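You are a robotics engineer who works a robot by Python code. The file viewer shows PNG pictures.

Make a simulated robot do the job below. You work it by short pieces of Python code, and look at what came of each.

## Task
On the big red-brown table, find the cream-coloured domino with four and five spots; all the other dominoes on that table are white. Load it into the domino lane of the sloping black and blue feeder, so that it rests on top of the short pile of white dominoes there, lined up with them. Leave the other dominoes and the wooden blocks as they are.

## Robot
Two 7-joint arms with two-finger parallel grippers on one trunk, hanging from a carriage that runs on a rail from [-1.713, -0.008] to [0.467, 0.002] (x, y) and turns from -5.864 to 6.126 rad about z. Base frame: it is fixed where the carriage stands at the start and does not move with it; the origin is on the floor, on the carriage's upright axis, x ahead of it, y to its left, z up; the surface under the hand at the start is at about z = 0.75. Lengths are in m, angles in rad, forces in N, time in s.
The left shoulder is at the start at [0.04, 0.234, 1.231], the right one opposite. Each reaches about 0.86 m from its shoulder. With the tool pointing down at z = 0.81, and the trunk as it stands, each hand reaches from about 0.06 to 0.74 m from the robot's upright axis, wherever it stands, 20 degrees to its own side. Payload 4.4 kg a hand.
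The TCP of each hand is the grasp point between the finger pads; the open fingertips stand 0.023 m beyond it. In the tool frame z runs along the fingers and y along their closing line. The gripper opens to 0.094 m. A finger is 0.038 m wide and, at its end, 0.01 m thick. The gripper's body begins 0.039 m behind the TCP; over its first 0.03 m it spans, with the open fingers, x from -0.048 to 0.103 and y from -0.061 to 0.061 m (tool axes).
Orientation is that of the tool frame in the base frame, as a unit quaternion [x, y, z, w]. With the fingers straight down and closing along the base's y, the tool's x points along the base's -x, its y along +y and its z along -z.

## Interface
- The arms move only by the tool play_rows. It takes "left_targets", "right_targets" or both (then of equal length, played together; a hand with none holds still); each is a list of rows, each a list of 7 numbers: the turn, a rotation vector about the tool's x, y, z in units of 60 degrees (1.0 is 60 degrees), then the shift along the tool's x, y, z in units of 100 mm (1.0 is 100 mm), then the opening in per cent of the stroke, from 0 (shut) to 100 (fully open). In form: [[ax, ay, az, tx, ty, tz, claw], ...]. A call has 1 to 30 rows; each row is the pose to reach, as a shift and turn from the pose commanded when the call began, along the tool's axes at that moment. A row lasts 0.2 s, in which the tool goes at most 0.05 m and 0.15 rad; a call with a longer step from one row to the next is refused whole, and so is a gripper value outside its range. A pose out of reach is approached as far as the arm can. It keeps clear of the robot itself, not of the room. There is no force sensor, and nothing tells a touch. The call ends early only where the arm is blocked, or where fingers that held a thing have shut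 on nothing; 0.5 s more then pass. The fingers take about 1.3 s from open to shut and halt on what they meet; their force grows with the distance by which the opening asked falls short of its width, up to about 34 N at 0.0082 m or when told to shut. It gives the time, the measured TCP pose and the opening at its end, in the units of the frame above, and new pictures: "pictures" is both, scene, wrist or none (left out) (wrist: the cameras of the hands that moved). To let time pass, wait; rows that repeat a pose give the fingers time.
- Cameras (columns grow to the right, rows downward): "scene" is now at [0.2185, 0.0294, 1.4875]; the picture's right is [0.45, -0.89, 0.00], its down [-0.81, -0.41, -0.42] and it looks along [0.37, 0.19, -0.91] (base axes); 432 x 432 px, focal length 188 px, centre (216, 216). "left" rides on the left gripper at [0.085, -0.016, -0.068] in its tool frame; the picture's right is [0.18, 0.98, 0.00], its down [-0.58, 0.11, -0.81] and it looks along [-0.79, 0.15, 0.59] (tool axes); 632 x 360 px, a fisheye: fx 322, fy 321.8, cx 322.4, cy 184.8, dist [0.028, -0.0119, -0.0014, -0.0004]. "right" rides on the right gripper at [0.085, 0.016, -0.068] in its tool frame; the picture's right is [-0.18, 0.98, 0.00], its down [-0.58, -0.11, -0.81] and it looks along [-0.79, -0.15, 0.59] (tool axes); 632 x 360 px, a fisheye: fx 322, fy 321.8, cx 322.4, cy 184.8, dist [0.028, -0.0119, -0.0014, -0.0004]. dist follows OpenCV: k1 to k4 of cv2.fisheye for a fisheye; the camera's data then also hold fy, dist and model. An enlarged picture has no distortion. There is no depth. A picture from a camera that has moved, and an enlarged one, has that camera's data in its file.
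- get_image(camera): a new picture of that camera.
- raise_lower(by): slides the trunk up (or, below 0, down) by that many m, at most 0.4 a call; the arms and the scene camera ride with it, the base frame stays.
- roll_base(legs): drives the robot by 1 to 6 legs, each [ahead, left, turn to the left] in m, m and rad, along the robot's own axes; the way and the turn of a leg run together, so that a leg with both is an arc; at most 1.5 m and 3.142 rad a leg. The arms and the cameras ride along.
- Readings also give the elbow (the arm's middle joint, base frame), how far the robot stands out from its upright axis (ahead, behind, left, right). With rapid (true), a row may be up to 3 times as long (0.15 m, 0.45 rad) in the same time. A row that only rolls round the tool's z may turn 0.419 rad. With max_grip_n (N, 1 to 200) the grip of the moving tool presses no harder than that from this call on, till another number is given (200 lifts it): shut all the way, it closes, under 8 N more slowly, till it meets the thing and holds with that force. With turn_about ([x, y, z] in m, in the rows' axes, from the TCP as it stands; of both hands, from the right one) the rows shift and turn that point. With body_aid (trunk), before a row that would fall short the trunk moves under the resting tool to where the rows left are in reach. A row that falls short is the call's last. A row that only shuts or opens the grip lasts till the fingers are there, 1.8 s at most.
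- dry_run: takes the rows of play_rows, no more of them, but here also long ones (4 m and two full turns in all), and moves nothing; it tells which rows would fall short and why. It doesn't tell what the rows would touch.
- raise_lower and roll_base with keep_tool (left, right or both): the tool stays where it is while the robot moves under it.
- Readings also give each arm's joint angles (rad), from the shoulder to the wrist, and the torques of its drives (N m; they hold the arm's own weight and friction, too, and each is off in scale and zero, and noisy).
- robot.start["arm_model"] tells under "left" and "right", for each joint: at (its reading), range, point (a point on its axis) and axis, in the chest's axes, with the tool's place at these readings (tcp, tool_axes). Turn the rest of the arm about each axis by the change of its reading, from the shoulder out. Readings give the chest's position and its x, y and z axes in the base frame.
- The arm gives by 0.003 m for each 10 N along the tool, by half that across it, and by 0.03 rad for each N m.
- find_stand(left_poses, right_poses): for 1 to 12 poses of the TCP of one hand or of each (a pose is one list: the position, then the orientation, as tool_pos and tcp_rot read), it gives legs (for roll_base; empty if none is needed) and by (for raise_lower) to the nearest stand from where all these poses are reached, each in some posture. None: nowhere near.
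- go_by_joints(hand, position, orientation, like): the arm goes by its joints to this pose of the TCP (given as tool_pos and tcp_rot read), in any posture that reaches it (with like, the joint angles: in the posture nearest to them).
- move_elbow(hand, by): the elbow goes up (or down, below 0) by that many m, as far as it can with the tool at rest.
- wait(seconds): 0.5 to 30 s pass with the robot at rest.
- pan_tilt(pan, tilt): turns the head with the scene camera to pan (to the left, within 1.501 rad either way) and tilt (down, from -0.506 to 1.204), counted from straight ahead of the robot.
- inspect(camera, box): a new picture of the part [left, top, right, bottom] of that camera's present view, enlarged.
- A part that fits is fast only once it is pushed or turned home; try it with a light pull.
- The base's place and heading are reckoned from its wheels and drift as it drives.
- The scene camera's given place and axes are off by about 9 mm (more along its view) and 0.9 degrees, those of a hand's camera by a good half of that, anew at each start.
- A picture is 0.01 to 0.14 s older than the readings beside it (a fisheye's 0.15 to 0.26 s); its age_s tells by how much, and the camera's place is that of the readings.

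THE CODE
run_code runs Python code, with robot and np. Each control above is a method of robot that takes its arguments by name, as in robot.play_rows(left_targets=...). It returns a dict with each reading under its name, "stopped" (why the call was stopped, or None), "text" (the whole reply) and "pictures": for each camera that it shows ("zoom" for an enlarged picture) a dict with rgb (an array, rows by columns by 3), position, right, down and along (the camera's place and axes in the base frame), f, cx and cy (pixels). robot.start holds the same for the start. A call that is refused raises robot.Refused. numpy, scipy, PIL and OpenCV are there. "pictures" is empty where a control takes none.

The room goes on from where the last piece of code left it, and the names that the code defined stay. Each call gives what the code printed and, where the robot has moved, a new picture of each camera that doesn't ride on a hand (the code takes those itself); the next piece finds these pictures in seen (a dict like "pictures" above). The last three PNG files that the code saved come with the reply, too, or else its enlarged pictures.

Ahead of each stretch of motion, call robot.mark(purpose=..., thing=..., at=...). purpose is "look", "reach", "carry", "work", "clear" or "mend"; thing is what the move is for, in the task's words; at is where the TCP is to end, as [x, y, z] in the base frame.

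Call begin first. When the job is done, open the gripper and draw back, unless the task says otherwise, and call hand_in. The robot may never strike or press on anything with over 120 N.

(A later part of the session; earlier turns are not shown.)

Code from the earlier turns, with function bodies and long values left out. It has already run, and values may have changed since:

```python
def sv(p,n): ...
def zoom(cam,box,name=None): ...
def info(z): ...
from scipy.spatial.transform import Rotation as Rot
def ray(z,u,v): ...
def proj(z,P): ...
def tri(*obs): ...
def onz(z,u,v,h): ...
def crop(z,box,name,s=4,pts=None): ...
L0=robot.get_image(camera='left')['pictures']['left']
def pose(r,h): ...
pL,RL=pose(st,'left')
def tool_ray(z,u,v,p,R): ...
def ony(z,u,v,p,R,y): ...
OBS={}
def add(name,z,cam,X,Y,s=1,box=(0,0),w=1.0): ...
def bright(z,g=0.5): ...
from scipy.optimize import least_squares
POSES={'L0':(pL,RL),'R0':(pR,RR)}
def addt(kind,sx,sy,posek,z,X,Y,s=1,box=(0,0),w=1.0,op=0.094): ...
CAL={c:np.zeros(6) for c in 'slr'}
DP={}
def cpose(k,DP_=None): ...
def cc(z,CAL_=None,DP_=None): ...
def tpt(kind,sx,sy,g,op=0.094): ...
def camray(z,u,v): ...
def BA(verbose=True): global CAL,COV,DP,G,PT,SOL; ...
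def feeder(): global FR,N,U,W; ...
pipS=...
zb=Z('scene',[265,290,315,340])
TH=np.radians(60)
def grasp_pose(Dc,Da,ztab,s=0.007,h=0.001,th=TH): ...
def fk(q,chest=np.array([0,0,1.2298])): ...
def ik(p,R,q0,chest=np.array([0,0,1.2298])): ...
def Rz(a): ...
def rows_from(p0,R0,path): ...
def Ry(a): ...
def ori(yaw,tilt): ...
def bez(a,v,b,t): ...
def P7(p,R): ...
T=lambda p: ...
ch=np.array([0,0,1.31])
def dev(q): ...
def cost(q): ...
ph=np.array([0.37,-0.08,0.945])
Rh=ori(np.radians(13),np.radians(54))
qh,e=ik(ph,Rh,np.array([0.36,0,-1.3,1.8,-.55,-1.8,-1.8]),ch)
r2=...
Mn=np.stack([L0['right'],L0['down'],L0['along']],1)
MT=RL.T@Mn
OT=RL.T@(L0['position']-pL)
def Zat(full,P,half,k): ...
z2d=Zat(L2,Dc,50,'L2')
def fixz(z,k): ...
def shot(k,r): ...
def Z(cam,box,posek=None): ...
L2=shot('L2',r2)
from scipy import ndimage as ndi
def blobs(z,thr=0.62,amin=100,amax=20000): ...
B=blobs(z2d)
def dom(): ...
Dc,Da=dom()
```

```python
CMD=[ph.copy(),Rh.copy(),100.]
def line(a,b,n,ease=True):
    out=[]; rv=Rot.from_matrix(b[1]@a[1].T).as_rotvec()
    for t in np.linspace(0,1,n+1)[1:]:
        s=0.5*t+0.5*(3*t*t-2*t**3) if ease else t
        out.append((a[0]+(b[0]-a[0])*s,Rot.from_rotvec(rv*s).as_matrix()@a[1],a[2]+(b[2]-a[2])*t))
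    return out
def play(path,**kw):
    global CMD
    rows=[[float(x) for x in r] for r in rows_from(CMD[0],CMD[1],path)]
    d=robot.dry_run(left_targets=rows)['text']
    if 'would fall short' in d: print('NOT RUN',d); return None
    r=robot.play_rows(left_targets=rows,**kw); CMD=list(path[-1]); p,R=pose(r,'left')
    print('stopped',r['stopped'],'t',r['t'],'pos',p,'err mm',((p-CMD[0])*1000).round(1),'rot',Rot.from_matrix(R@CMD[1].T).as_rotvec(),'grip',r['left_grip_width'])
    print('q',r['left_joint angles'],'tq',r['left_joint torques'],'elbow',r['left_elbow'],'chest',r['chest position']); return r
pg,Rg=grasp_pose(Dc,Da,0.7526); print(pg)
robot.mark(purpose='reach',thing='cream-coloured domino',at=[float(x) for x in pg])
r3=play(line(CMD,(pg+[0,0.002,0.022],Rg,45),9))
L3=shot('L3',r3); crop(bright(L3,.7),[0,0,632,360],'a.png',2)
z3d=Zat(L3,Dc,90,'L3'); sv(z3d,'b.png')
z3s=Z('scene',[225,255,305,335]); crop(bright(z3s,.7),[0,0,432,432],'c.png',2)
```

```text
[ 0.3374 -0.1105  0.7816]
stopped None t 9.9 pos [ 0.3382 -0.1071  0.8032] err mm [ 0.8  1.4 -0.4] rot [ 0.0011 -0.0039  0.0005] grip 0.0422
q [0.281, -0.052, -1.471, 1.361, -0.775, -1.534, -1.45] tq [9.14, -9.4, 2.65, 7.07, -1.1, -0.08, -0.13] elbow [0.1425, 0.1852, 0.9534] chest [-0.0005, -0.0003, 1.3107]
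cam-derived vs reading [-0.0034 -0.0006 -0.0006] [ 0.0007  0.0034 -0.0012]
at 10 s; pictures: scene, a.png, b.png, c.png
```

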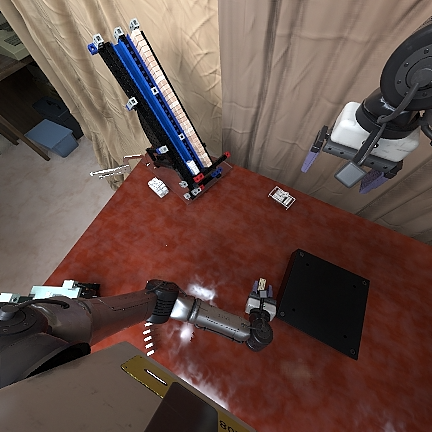

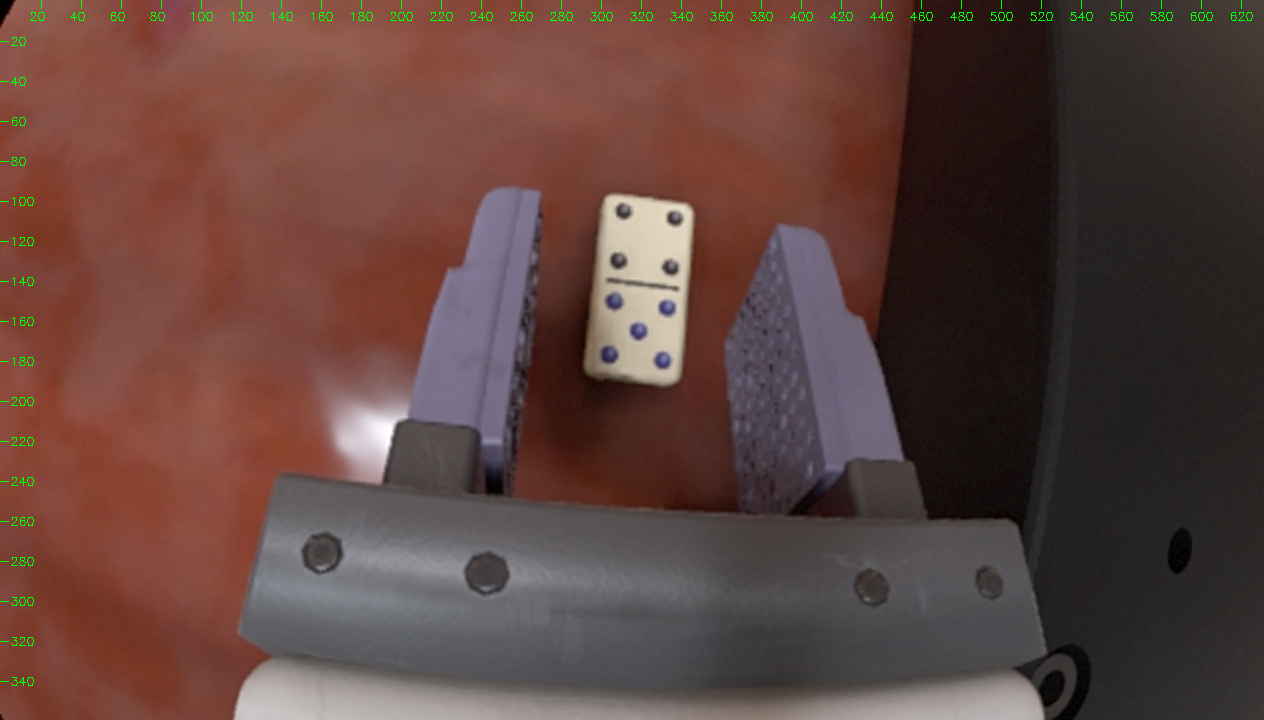

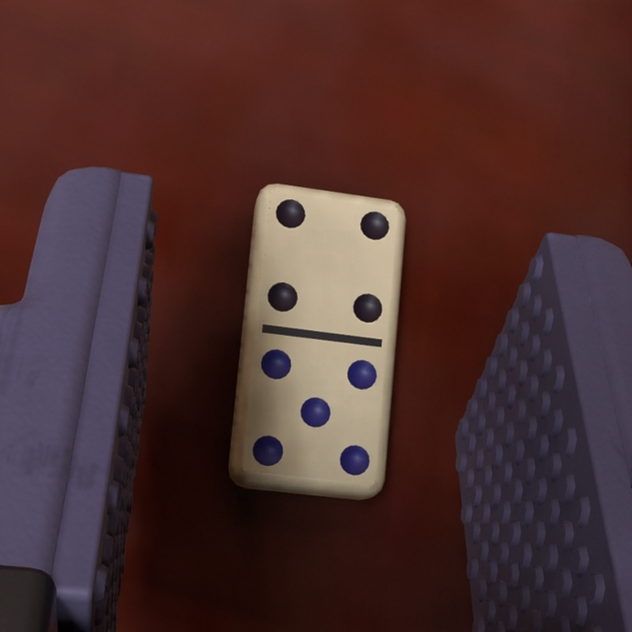

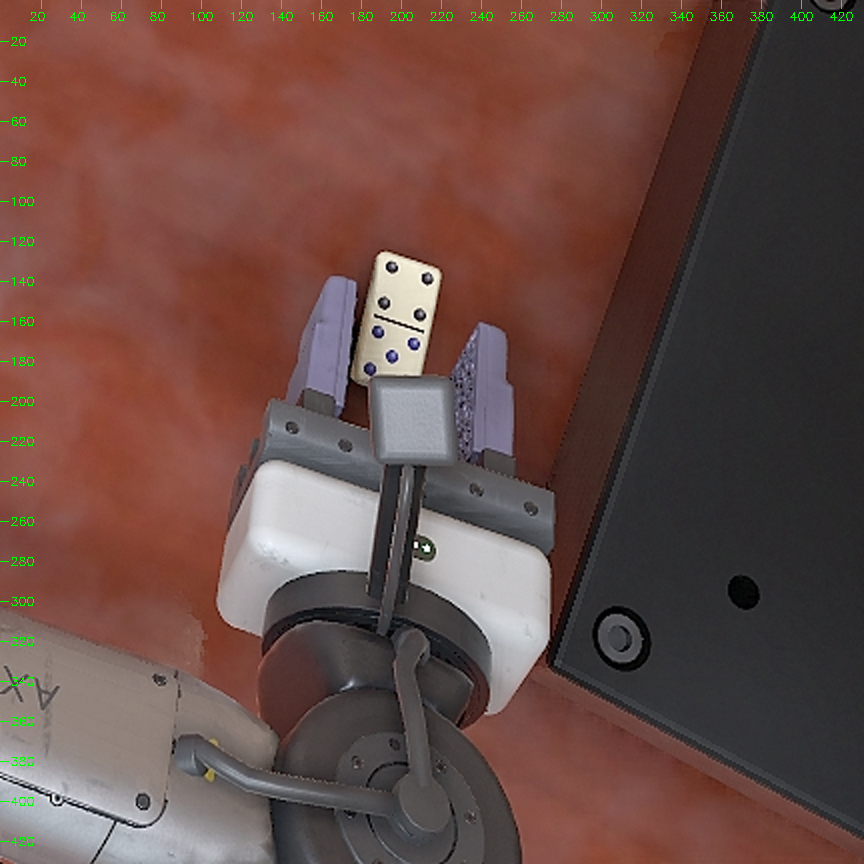

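```python
B=blobs(z3d,0.55); print(len(B))
for k,g in zip(pipS,[(290,213),(374,225),(282,297),(367,308),(275,364),(361,374),(315,412),(267,451),(354,460)]):
    b=B[np.argmin(np.linalg.norm(B-g,axis=1))]; add(k,z3d,'l',*b)
POSES['S3']=(z3s['position'].copy(),np.eye(3)); z3s['pose']='S3'; print(z3s['position'])
for k,g in zip(pipS,[(391.5,266.5),(427.5,278),(384,302.5),(420,314),(378,331.5),(414,343.5),(392,356),(370.5,368.5)]): add(k,z3s,'s',*g,2)
for (k,sy),a in zip([('so',-1),('si',-1),('si',1),('so',1)],[(292.5,427.5),(346,445),(476.5,490),(530.5,508.5)]): addt(k,1,sy,'L3',z3s,*a,2)
add('h3',z3s,'s',743.5,592,2); add('h3',zb,'s',660,354,2); add('h3',L3,'l',1179.5,550,2,w=.5)
addt('t',1,-1,'L3',z3d,152,176,w=.3,op=.0422);addt('t',1,1,'L3',z3d,545,233,w=.3,op=.0422);addt('t',-1,1,'L3',z3d,457,432,w=.1,op=.0422)
BA(False); print(SOL.cost,CAL,DP,G); Dc,Da=dom(); print(PT['A'],PT['f1'],PT['h2'])
names=[n for n in OBS if len(OBS[n])>1]; i=18+6*len(POSES)+9+3*names.index('q7'); print(np.sqrt(np.diag(COV))[i:i+3])
for u,v in [(241,335),(394,350),(332,191),(305,496)]:
    d=onz(cc(z3d),u,v,Dc[2]-.002)-Dc; print(d@Da,np.cross(Da,d)[2])
p,R=cpose('L3'); print('true pose - cmd',p-CMD[0]); print('corner',p+R@np.array([-.019,0,.023]))
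print(onz(cc(z3s),275.5,331,PT['h3'][2]),PT['h3'])
```

```text
7
[0.2185 0.0295 1.5676]
1261.6569376001455 {'s': array([ 0.0076, -0.0001, -0.0056,  0.0064, -0.0116, -0.0073]), 'l': array([-0.0022, -0.0013, -0.0049,  0.0099, -0.0032,  0.0097]), 'r': array([ 0.0015, -0.0016,  0.0045,  0.0072, -0.0039,  0.0021])} {'L0': array([-0.0001,  0.0003, -0.0005, -0.0009, -0.0016,  0.0016]), 'R0': array([ 0.001 , -0.0002,  0.0006, -0.0007,  0.0005, -0.0001]), 'L2': array([ 0.0004, -0.0008, -0.0019, -0.0018, -0.0037,  0.003 ]), 'L3': array([-0.0013,  0.0007,  0.0018,  0.0047,  0.0012, -0.0052]), 'S3': array([-0.0005,  0.0005,  0.0001, -0.0004, -0.0006, -0.0029])} [ 0.0258  0.0393  0.0215 -0.0488  0.0184  0.0478  0.0222  0.0179 -0.0287]
[ 0.3662 -0.108   0.7571] [ 0.0369  0.0078 -0.0063] 0.03820297869088742 11.962056530628056
[0.6552 0.3833 0.9301] [ 0.7415 -0.086   0.7533] [ 0.5023 -0.2246  0.8296]
[0.0007 0.0006 0.0021]
-0.0021173110571528347 0.014657305865111141
-0.002744394294304382 -0.01036925082704036
0.02325010293936299 0.0008195945462552215
-0.027421703265838038 0.003346810924253737
true pose - cmd [-0.0012  0.002   0.0013]
corner [ 0.3465 -0.1047  0.777 ]
[ 0.2773 -0.1776  0.8288] [ 0.3245 -0.2262  0.8288]
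at 10 s; pictures: none, as the robot has not moved
```

```python
for k,g in zip(pipS,[(290,213),(374,225),(282,297),(367,308),(275,364),(361,374),(315,412),(267,451),(354,460)]):
    OBS[k]=[o for o in OBS[k] if o[0] is not z3d]
    b=B[np.argmin(np.linalg.norm(B-g,axis=1))]
    if np.linalg.norm(b-g)>2: b=np.array(g)+.2
    add(k,z3d,'l',*b)
BA(False); print(SOL.cost,CAL,DP,G); Dc,Da=dom(); print(PT['A'],PT['f1'],PT['h2'])
names=[n for n in OBS if len(OBS[n])>1]; i=18+6*len(POSES)+9+3*names.index('q7'); print(np.sqrt(np.diag(COV))[i:i+3])
for u,v in [(241,335),(394,350),(332,191),(305,496)]:
    d=onz(cc(z3d),u,v,Dc[2]-.002)-Dc; print(d@Da,np.cross(Da,d)[2])
p,R=cpose('L3'); print('true pose - cmd',p-CMD[0]); print('corner',p+R@np.array([-.019,0,.023]))
print(onz(cc(z3s),275.5,331,PT['h3'][2]),PT['h3'])
```

```text
30.59278056484578 {'s': array([ 0.0075,  0.0014, -0.0047,  0.0088, -0.0112, -0.0068]), 'l': array([-0.0021, -0.0022, -0.0049,  0.0061, -0.0037,  0.0088]), 'r': array([ 0.0016, -0.0023,  0.0045,  0.0053, -0.0044,  0.0029])} {'L0': array([-0.0002,  0.0002, -0.0006,  0.0002, -0.    ,  0.0006]), 'R0': array([ 0.0003, -0.0003,  0.0005, -0.0001,  0.0002, -0.0005]), 'L2': array([ 0.0001,  0.    ,  0.0001,  0.    , -0.0005, -0.0013]), 'L3': array([-0.0002,  0.0002,  0.    ,  0.0006, -0.0003,  0.0004]), 'S3': array([ 0.    ,  0.    , -0.    , -0.0004,  0.0004,  0.0001])} [ 0.026   0.0393  0.0216 -0.0483  0.0185  0.0478  0.0228  0.0182 -0.0281]
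[ 0.3647 -0.1067  0.758 ] [ 0.0377  0.0061 -0.0002] 0.03822207486665672 9.258091647103253
[0.6555 0.3832 0.93  ] [ 0.742  -0.0861  0.7528] [ 0.5018 -0.2242  0.8298]
[0.0007 0.0006 0.0019]
-0.0010205988114788908 0.012489535445021923
-0.0003034049785586557 -0.012113286404685222
0.024573643189935875 0.00024188798015895583
-0.025238718716464277 5.9093403367039936e-05
true pose - cmd [-0.0001  0.0015 -0.0005]
corner [ 0.3476 -0.1052  0.7752]
[ 0.2782 -0.1773  0.8279] [ 0.3264 -0.2259  0.8279]
at 10 s; pictures: none, as the robot has not moved
```

```python
print(np.linalg.norm(PT['b1']-PT['b2']),[PT[k][2] for k in ('s1','s2','s3','s4')]); feeder()
print((PT['A']+PT['B']-PT['C']-PT['D'])@U/14)
def ex1(P):
    d=(np.linalg.norm(P['q1']-P['q8'])+np.linalg.norm(P['q2']-P['q9']))/2
    zq=np.array([P[k][2] for k in pipS])
    return np.concatenate([[(d-np.linalg.norm(P['b1']-P['b2']))/0.0001,((P['s2'][2]+P['s3'][2]+P['s4'][2])/3-3*0.0083-zq.mean())/0.0007],(zq-zq.mean())/0.0001])
EXTRA=[ex1]
BA(False); print(SOL.cost,CAL,G); Dc,Da=dom(); print(PT['A'],PT['f1'],PT['h2'])
names=[n for n in OBS if len(OBS[n])>1]; i=18+6*len(POSES)+9+3*names.index('q7'); print(np.sqrt(np.diag(COV))[i:i+3])
for u,v in [(241,335),(394,350),(332,191),(305,496)]:
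    d=onz(cc(z3d),u,v,Dc[2]-.002)-Dc; print(d@Da,np.cross(Da,d)[2])
p,R=cpose('L3'); print('true pose - cmd',p-CMD[0],Rot.from_matrix(R@CMD[1].T).as_rotvec()); print('corner',p+R@np.array([-.019,0,.023]))
print(onz(cc(z3s),275.5,331,PT['h3'][2]),PT['h3'])
```

```text
0.03803862573951432 [np.float64(0.8023846438671844), np.float64(0.7847489624637721), np.float64(0.7856261079314241), np.float64(0.7861426742923655)]
pitch 0.020205789774622496 U [0.1928 0.6137 0.7656] elev 49.9647710906585 az 72.56151183777612
[ 0.954  -0.2997  0.    ] [-0.2295 -0.7305  0.6433]
0.00837608606275656
31.241147371624606 {'s': array([ 0.0073,  0.0015, -0.0048,  0.0088, -0.0109, -0.0069]), 'l': array([-0.0021, -0.0022, -0.0049,  0.0058, -0.0035,  0.0088]), 'r': array([ 0.0016, -0.0023,  0.0045,  0.0051, -0.0046,  0.0029])} [ 0.026   0.0394  0.0216 -0.0483  0.0185  0.0478  0.0228  0.0182 -0.0281]
[ 0.3646 -0.1067  0.7586] [ 0.0376  0.0062 -0.    ] 0.038104701930972255 9.316908760498677
[0.656  0.3835 0.9294] [ 0.7426 -0.0864  0.7519] [ 0.502  -0.2245  0.8294]
[0.0007 0.0005 0.0013]
-0.000996126211157942 0.012471201199830357
-0.00030780817796422893 -0.01208642893254117
0.0245362893284642 0.0002169312752589173
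-0.02518245940704537 9.222656975528196e-05
true pose - cmd [-0.0002  0.0015 -0.0002] [ 0.002  -0.0032  0.0004]
corner [ 0.3476 -0.1053  0.7754]
[ 0.2782 -0.1773  0.8283] [ 0.3263 -0.2259  0.8283]
at 10 s; pictures: none, as the robot has not moved
```

```python
pg,Rg=grasp_pose(Dc,Da,0.751,s=0.0065); p,R=cpose('L3')
tgt=CMD[0]+(pg-p)+[0,0.0003,0]; print(pg,tgt)
r4=play(line(CMD,(tgt,CMD[1],38),5))
L4=shot('L4',r4); z4d=Zat(L4,Dc,90,'L4'); sv(bright(z4d,.8),'b.png')
z4s=Z('scene',[235,265,295,325]); crop(bright(z4s,.7),[0,0,432,432],'c.png',2)
print(proj(cc(z4d),np.array([PT[k] for k in pipS]))); print(blobs(z4d,.45))
```

```text
[ 0.337  -0.1113  0.78  ] [ 0.3372 -0.1124  0.7802]
stopped None t 11.6 pos [ 0.3373 -0.1125  0.7793] err mm [ 0.1 -0.1 -0.9] rot [-0.0016 -0.0042  0.0013] grip 0.0351
q [0.274, -0.082, -1.477, 1.257, -0.787, -1.485, -1.389] tq [9.53, -8.88, 2.66, 7.09, -1.08, -0.22, -0.14] elbow [0.1414, 0.1715, 0.9562] chest [-0.0005, -0.0003, 1.3107]
cam-derived vs reading [-0.0015  0.0016  0.0011] [ 0.0031  0.0033 -0.0007]
[[283.6913 198.5981]
 [380.8086 213.5479]
 [274.152  293.9407]
 [372.5945 307.6667]
 [266.2008 371.4603]
 [366.0019 384.0161]
 [312.0561 426.905 ]
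 [256.5691 471.5111]
 [357.3559 482.4025]]
[[288.5892 198.6434]
 [385.4196 213.5503]
 [279.3049 293.9363]
 [377.357  307.5637]
 [271.5037 371.0866]
 [370.9447 383.8548]
 [317.3242 426.5761]
 [362.5827 482.0616]]
at 12 s; pictures: scene, b.png, c.png
```

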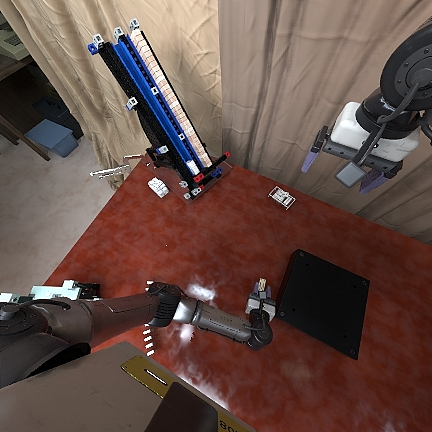

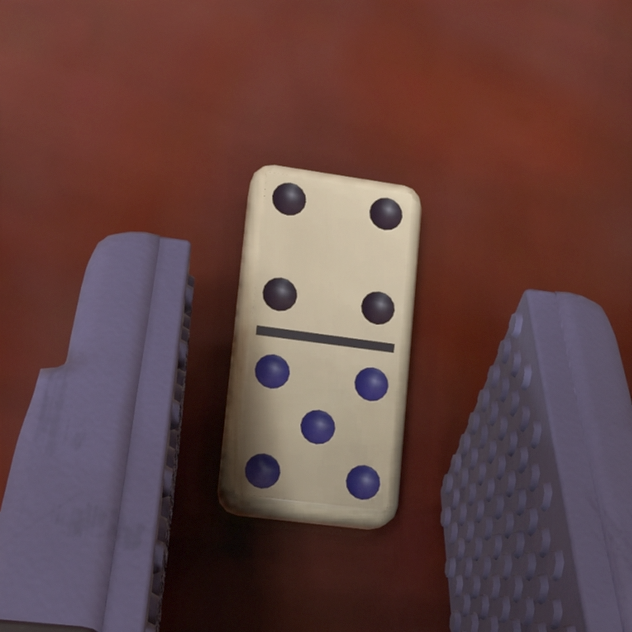

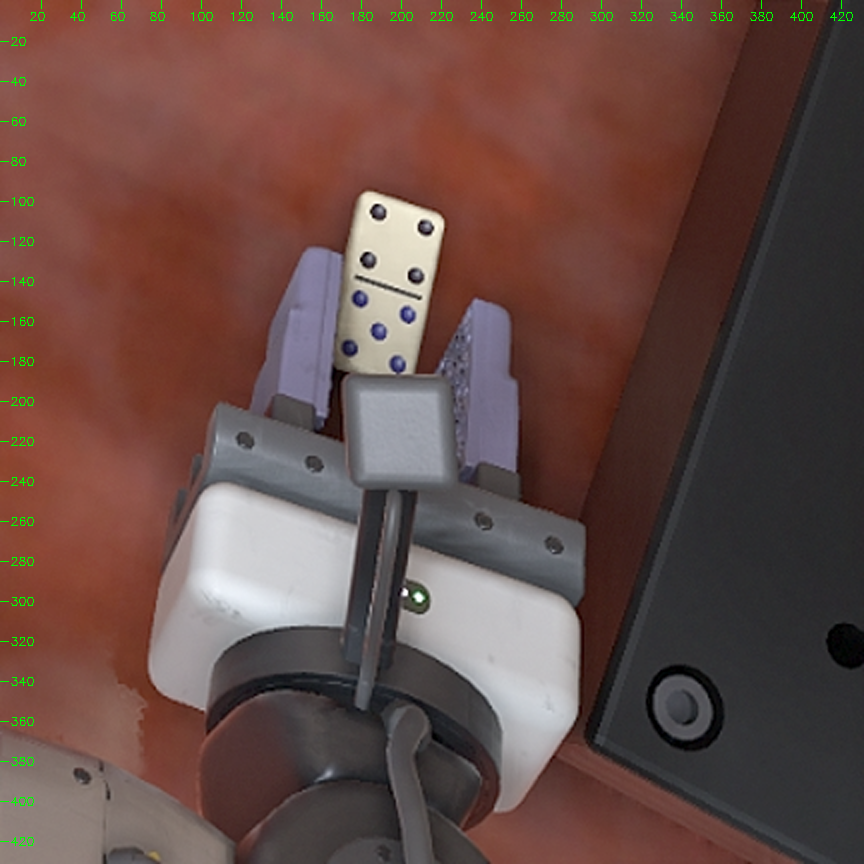

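```python
Db=np.cross([0,0,1],Da); RD=np.stack([Da,Db,[0,0,1]],1)
PIP=np.array([RD.T@(PT[k]-Dc) for k in pipS]); PIP[:,2]=0; print(PIP*1000)
def pnp(z,pix,p0,R0_,idx=None):
    idx=range(9) if idx is None else idx; y=cc(z)
    def f(x): return np.concatenate([(proj(y,p0+x[:3]+PIP[list(idx)]@(Rot.from_rotvec(x[3:]).as_matrix()@R0_).T)-pix).ravel()/0.3,x[3:]/0.1])
    s=least_squares(f,np.zeros(6),x_scale=.01); return p0+s.x[:3],Rot.from_rotvec(s.x[3:]).as_matrix()@R0_,s.cost
def pips(z,p0,R0_,rad=17):
    pr=proj(cc(z),p0+PIP@R0_.T); g=z['rgb'][...,1].astype(float); out=[]
    yy,xx=np.mgrid[:g.shape[0],:g.shape[1]]
    for u,v in pr:
        for it in range(4):
            d=np.hypot(xx-u,yy-v); bg=np.percentile(g[(d>rad*1.15)&(d<rad*1.5)],60); fg=np.percentile(g[d<rad],30)
            m=ndi.binary_fill_holes((d<rad*1.35)&(g<0.6*bg+0.4*fg)); u,v=xx[m].mean(),yy[m].mean()
        out.append((u,v))
    return np.array(out)
def inhand(z,k,p0,R0_,rad=17):
    px=pips(z,p0,R0_,rad); a,b,c=pnp(z,px,p0,R0_); p,R=cpose(k); o,Q=R.T@(a-p),R.T@b
    print('cost',round(c,1),'domino in tool',(o*1000).round(1),'tilt',np.degrees(np.arctan2(Q[2,0],Q[0,0])).round(1),'yaw,roll',np.degrees(Q[1,0]).round(1),np.degrees(Q[1,2]).round(1),'corner in domino',(Q.T@(np.array([-.019,0,.023])-o)*1000).round(1)); return o,Q,px
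o4,Q4,px4=inhand(z4d,'L4',Dc,RD)
r5=play([(CMD[0],CMD[1],0)],max_grip_n=20)
L5=shot('L5',r5); z5d=Zat(L4,Dc,90,'L5'); sv(bright(z5d,.8),'b.png')
o5,Q5,px5=inhand(z5d,'L5',Dc,RD)
```

```text
[[ 19.0417   6.816    0.    ]
 [ 19.063   -6.816    0.    ]
 [  5.4097   6.8204   0.    ]
 [  5.4382  -6.8107   0.    ]
 [ -5.4333   6.8499   0.    ]
 [ -5.3725  -6.8166   0.    ]
 [-12.2019  -0.007    0.    ]
 [-19.1042   6.8038   0.    ]
 [-19.0005  -6.8038   0.    ]]
cost 70.1 domino in tool [-2.7 -0.5 33.4] tilt 62.5 yaw,roll 0.9 -2.0 corner in domino [-16.7  -0.4  -9.7]
stopped None t 12.6 pos [ 0.3374 -0.1125  0.7793] err mm [ 0.2 -0.1 -0.9] rot [-0.0016 -0.0042  0.0013] grip 0.0238
q [0.274, -0.082, -1.477, 1.257, -0.787, -1.485, -1.389] tq [9.03, -9.49, 2.48, 6.69, -1.1, -0.25, -0.13] elbow [0.1414, 0.1715, 0.9562] chest [-0.0005, -0.0003, 1.3107]
cam-derived vs reading [-0.0015  0.0016  0.001 ] [ 0.0032  0.0031 -0.0008]
cost 78.9 domino in tool [-4.4  0.  35.1] tilt 59.9 yaw,roll 0.2 -0.3 corner in domino [-17.8  -0.   -6.6]
at 13 s; pictures: scene, b.png
```

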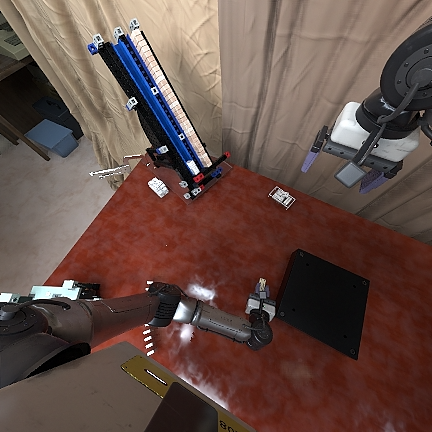

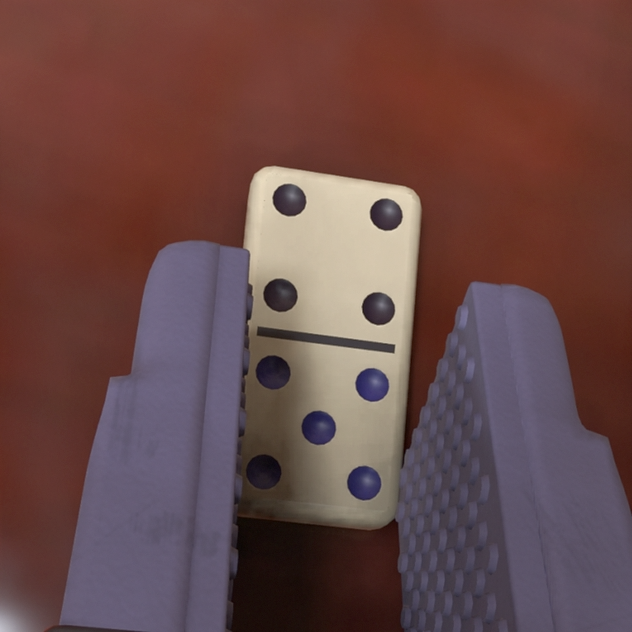

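```python
p,R=cpose('L5'); oH=R.T@(Dc-p); oH[1]=0; QH=R.T@RD; print(oH,QH)
thH=np.arctan2(QH[2,0],QH[0,0]); QH=np.array([[np.cos(thH),0,np.sin(thH)],[0,-1,0],[np.sin(thH),0,-np.cos(thH)]])
feeder()
def place_pose(w,u,n,extra=0):
    Rd=np.stack([-N,-W,U],1); R=Rd@QH.T
    return PT['A']+FR@np.array([w,u,n])-R@oH,R
pf,Rf=place_pose(0.0107,0.0084,-0.0225); ppre,_=place_pose(0.0107,0.0084+0.012,-0.0225+0.06); print(pf,ppre)
yawf=np.arctan2(U[1],U[0]); tiltf=np.arccos(-Rf[2,2]); yawg=np.arctan2(CMD[1][1,2],CMD[1][0,2])
Pb=[CMD[0],CMD[0]+[0.0,0.012,0.17],np.array([0.59,0.13,1.03]),ppre]
def b3(t): return (1-t)**3*Pb[0]+3*t*(1-t)**2*Pb[1]+3*t*t*(1-t)*Pb[2]+t**3*Pb[3]
sm=lambda t:(lambda c:3*c*c-2*c**3)(np.clip(t,0,1))
path=[]
for t in np.linspace(0,1,25)[1:]:
    s=0.3*t+0.7*sm(t); a=sm((s-0.15)/0.8); b=sm((s-0.08)/0.92)
    path.append((b3(s),ori(yawg+(yawf-yawg)*a,TH+(tiltf-TH)*b),0))
body=np.array([[x,y,z] for x in(-.026,.026) for y in (-.048,.048) for z in (-.039,-.09)]+[[.103,y,z] for y in(-.036,.004) for z in (-.045,-.09)]+[list(oH+QH@[.025,y,-.0085]) for y in(-.012,.012)])
q=np.array(r5['left_joint angles'])
for p_,R_,g in path:
    Bp=p_+body@R_.T; cb=np.maximum.reduce([Bp[:,1]+0.176,Bp[:,2]-0.83,0.27-Bp[:,0]]).min(); q,e=ik(p_,R_,q,ch)
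    print(p_.round(3),round(cb,3),((Bp-PT['A'])@N).min().round(3),q.round(2),round(e,3))
print(robot.dry_run(left_targets=rows_from(CMD[0],CMD[1],path+[(pf,Rf,0)]))['text'])
```

```text
[-0.0041  0.      0.0347] [[ 0.4975  0.0031  0.8674]
 [ 0.0047 -1.      0.0009]
 [ 0.8674  0.0037 -0.4975]]
pitch 0.020230133803933386 U [0.1935 0.6144 0.7649] elev 49.89366616224812 az 72.5163636531506
[ 0.9538 -0.3004  0.    ] [-0.2298 -0.7295  0.6442]
[0.6706 0.3942 0.9554] [0.6591 0.3578 1.0032]
[ 0.337 -0.112  0.788] 0.009 0.298 [ 0.28 -0.07 -1.47  1.3  -0.78 -1.5  -1.42] 0.0
[ 0.338 -0.11   0.8  ] 0.011 0.304 [ 0.28 -0.06 -1.47  1.34 -0.77 -1.52 -1.44] 0.0
[ 0.341 -0.107  0.813] 0.011 0.31 [ 0.29 -0.04 -1.46  1.4  -0.77 -1.55 -1.48] 0.0
[ 0.345 -0.102  0.829] 0.019 0.316 [ 0.3  -0.02 -1.45  1.47 -0.75 -1.58 -1.52] 0.0
[ 0.351 -0.095  0.847] 0.026 0.32 [ 0.31 -0.   -1.43  1.54 -0.73 -1.6  -1.57] 0.0
[ 0.36  -0.085  0.865] 0.036 0.322 [ 0.33  0.03 -1.41  1.61 -0.7  -1.63 -1.62] 0.0
[ 0.372 -0.072  0.883] 0.053 0.32 [ 0.34  0.05 -1.37  1.68 -0.65 -1.66 -1.66] 0.0
[ 0.388 -0.055  0.902] 0.073 0.314 [ 0.36  0.06 -1.31  1.74 -0.6  -1.71 -1.71] 0.0
[ 0.406 -0.036  0.92 ] 0.093 0.305 [ 0.38  0.08 -1.23  1.78 -0.55 -1.77 -1.74] 0.0
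[ 0.426 -0.013  0.936] 0.112 0.291 [ 0.4   0.08 -1.15  1.81 -0.48 -1.83 -1.77] 0.0
[0.448 0.013 0.952] 0.13 0.275 [ 0.42  0.09 -1.04  1.82 -0.42 -1.88 -1.78] 0.0
[0.472 0.042 0.965] 0.152 0.255 [ 0.45  0.09 -0.94  1.81 -0.36 -1.94 -1.79] 0.0
[0.497 0.072 0.977] 0.183 0.234 [ 0.48  0.09 -0.82  1.78 -0.3  -1.98 -1.79] 0.0
[0.521 0.104 0.987] 0.215 0.212 [ 0.47  0.04 -0.64  1.74 -0.34 -1.99 -1.87] 0.0
[0.545 0.137 0.995] 0.228 0.188 [ 0.49 -0.01 -0.48  1.68 -0.37 -1.99 -1.92] 0.0
[0.567 0.17  1.001] 0.264 0.164 [ 0.53 -0.01 -0.36  1.61 -0.36 -1.99 -1.93] 0.0
[0.587 0.202 1.005] 0.3 0.14 [ 0.59  0.   -0.28  1.53 -0.32 -1.98 -1.92] 0.0
[0.605 0.233 1.007] 0.335 0.116 [ 0.63  0.03 -0.21  1.46 -0.29 -1.96 -1.92] 0.0
[0.62  0.262 1.008] 0.367 0.093 [ 0.68  0.05 -0.16  1.38 -0.26 -1.94 -1.92] 0.0
[0.633 0.288 1.008] 0.395 0.072 [ 0.71  0.08 -0.12  1.31 -0.23 -1.91 -1.93] 0.0
[0.643 0.312 1.007] 0.42 0.052 [ 0.74  0.11 -0.1   1.25 -0.21 -1.87 -1.95] 0.0
[0.65  0.331 1.006] 0.44 0.035 [ 0.77  0.13 -0.08  1.2  -0.19 -1.84 -1.96] 0.0
[0.656 0.347 1.004] 0.456 0.022 [ 0.78  0.15 -0.07  1.16 -0.18 -1.81 -1.98] 0.0
[0.659 0.358 1.003] 0.467 0.012 [ 0.8   0.16 -0.06  1.13 -0.17 -1.79 -1.99] 0.0
every row is in reach
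at 13 s; pictures: scene
```

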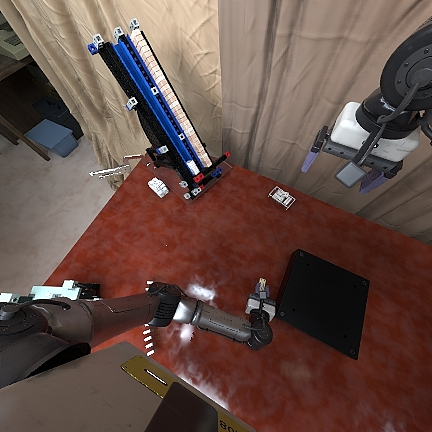

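```python
robot.mark(purpose='carry',thing='cream-coloured domino',at=[float(x) for x in pf])
r6=play(path)
L6=shot('L6',r6); crop(bright(L6,.7),[0,0,632,360],'a.png',2)
z6d=Zat(L4,Dc,90,'L6'); sv(bright(z6d,.8),'b.png')
z6s=Z('scene',[160,110,232,182]); crop(bright(z6s,.7),[0,0,432,432],'c.png',2)
```

```text
stopped None t 17.9 pos [0.6584 0.3576 1.0022] err mm [-0.7 -0.2 -1. ] rot [ 0.0066 -0.0015 -0.0021] grip 0.0238
q [0.801, 0.227, -0.173, 1.124, -0.056, -1.792, -1.916] tq [22.68, 3.63, 2.35, 7.19, -0.67, -0.05, -0.08] elbow [0.3237, 0.3126, 1.0792] chest [-0.0005, -0.0004, 1.311]
cam-derived vs reading [-0.0004  0.0006  0.0008] [-0.0054  0.001   0.0002]
at 18 s; pictures: scene, a.png, b.png, c.png
```

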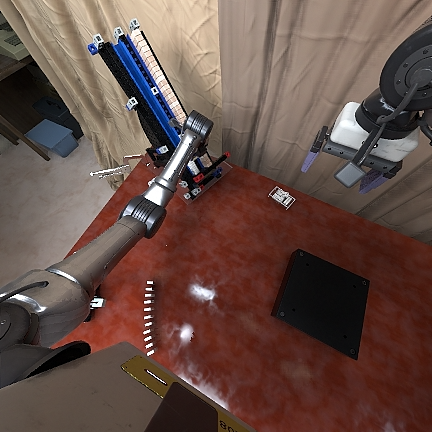

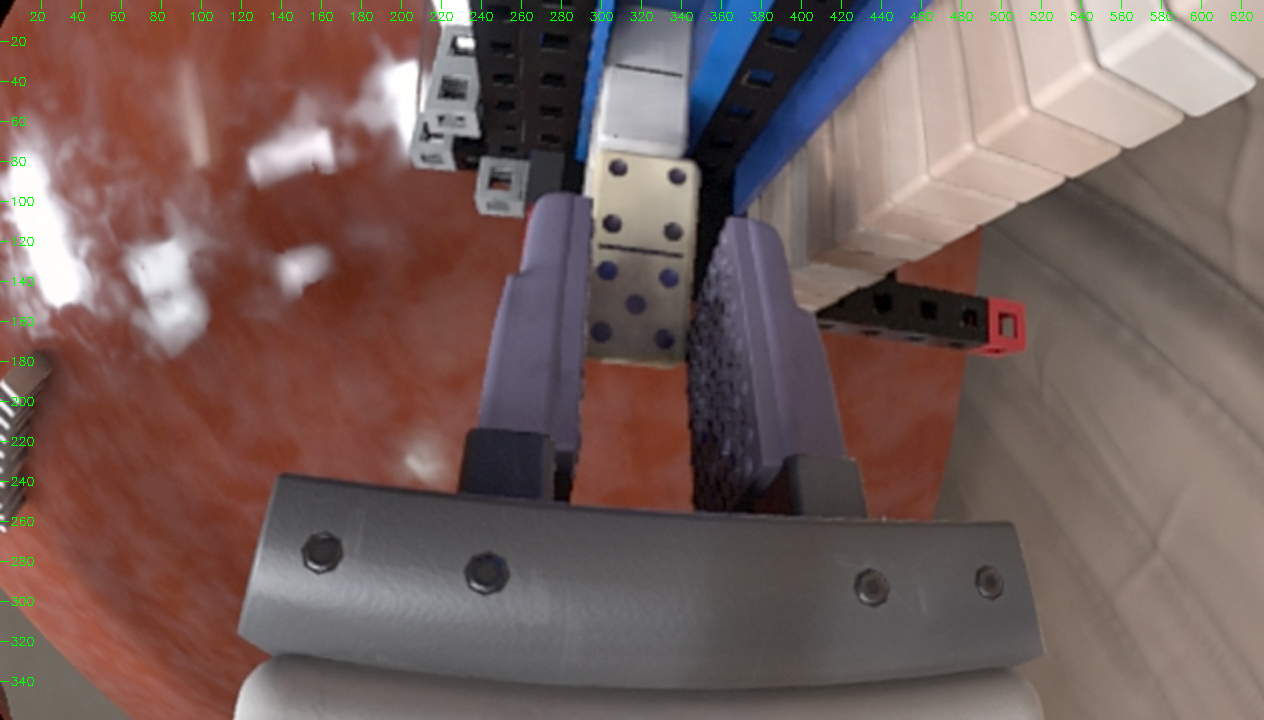

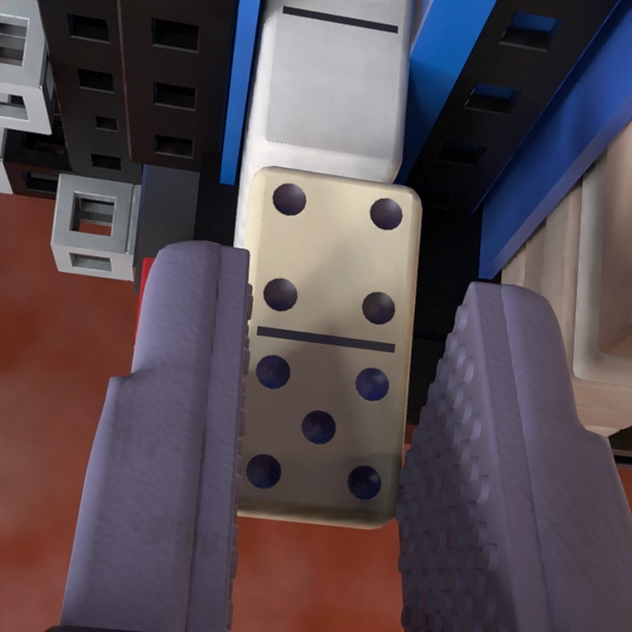

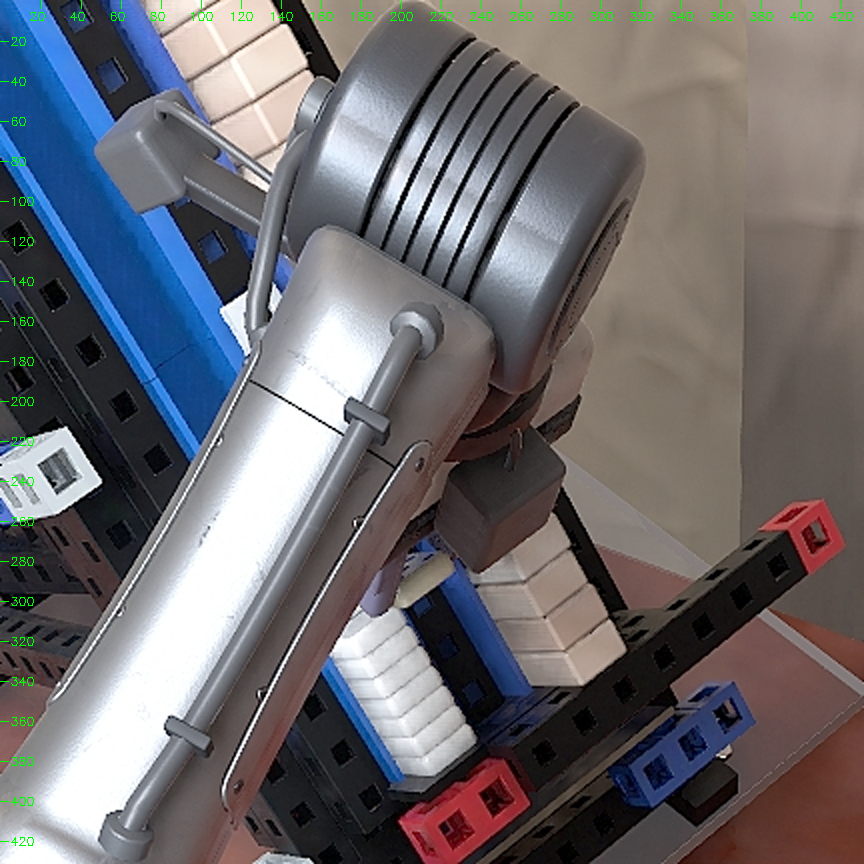

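```python
z6p=Z('left',[265,0,395,130],'L6'); 
pts=proj(cc(z6p),np.array([PT[k] for k in ('A','B','M1','M2','E','d2','d3','d4','k1','k2','k3','k4')])); print(pts)
crop(bright(z6p,.7),[0,0,632,632],'a.png',2,pts)
POSES['R6']=pose(r6,'right'); R6=robot.get_image(camera='right')['pictures']['right']; R6['cam']='r'; R6['pose']='R6'
print(proj(cc(R6),PT['A']))
z6r=Z('right',[570,10,632,72],'R6'); crop(bright(z6r,.7),[0,0,632,632],'b.png',2)
z6w=Z('left',[420,0,632,170],'L6'); crop(bright(z6w,.9),[0,0,632,632],'c.png',1.5,proj(cc(z6w),np.array([PT[k] for k in ('j1','j2','j3','j4')])))
```

```text
[[192.609  361.8769]
 [362.2899 398.3017]
 [207.707  198.7959]
 [356.157  225.6348]
 [388.7171  56.7717]
 [445.0722 365.7216]
 [483.8121 303.2096]
 [532.6051 223.7307]
 [ 70.7866 374.486 ]
 [ 74.2226 306.1507]
 [ 75.4496 227.2674]
 [ 77.1172 129.0998]]
[[596.09    26.8673]]
at 18 s; pictures: a.png, b.png, c.png
```

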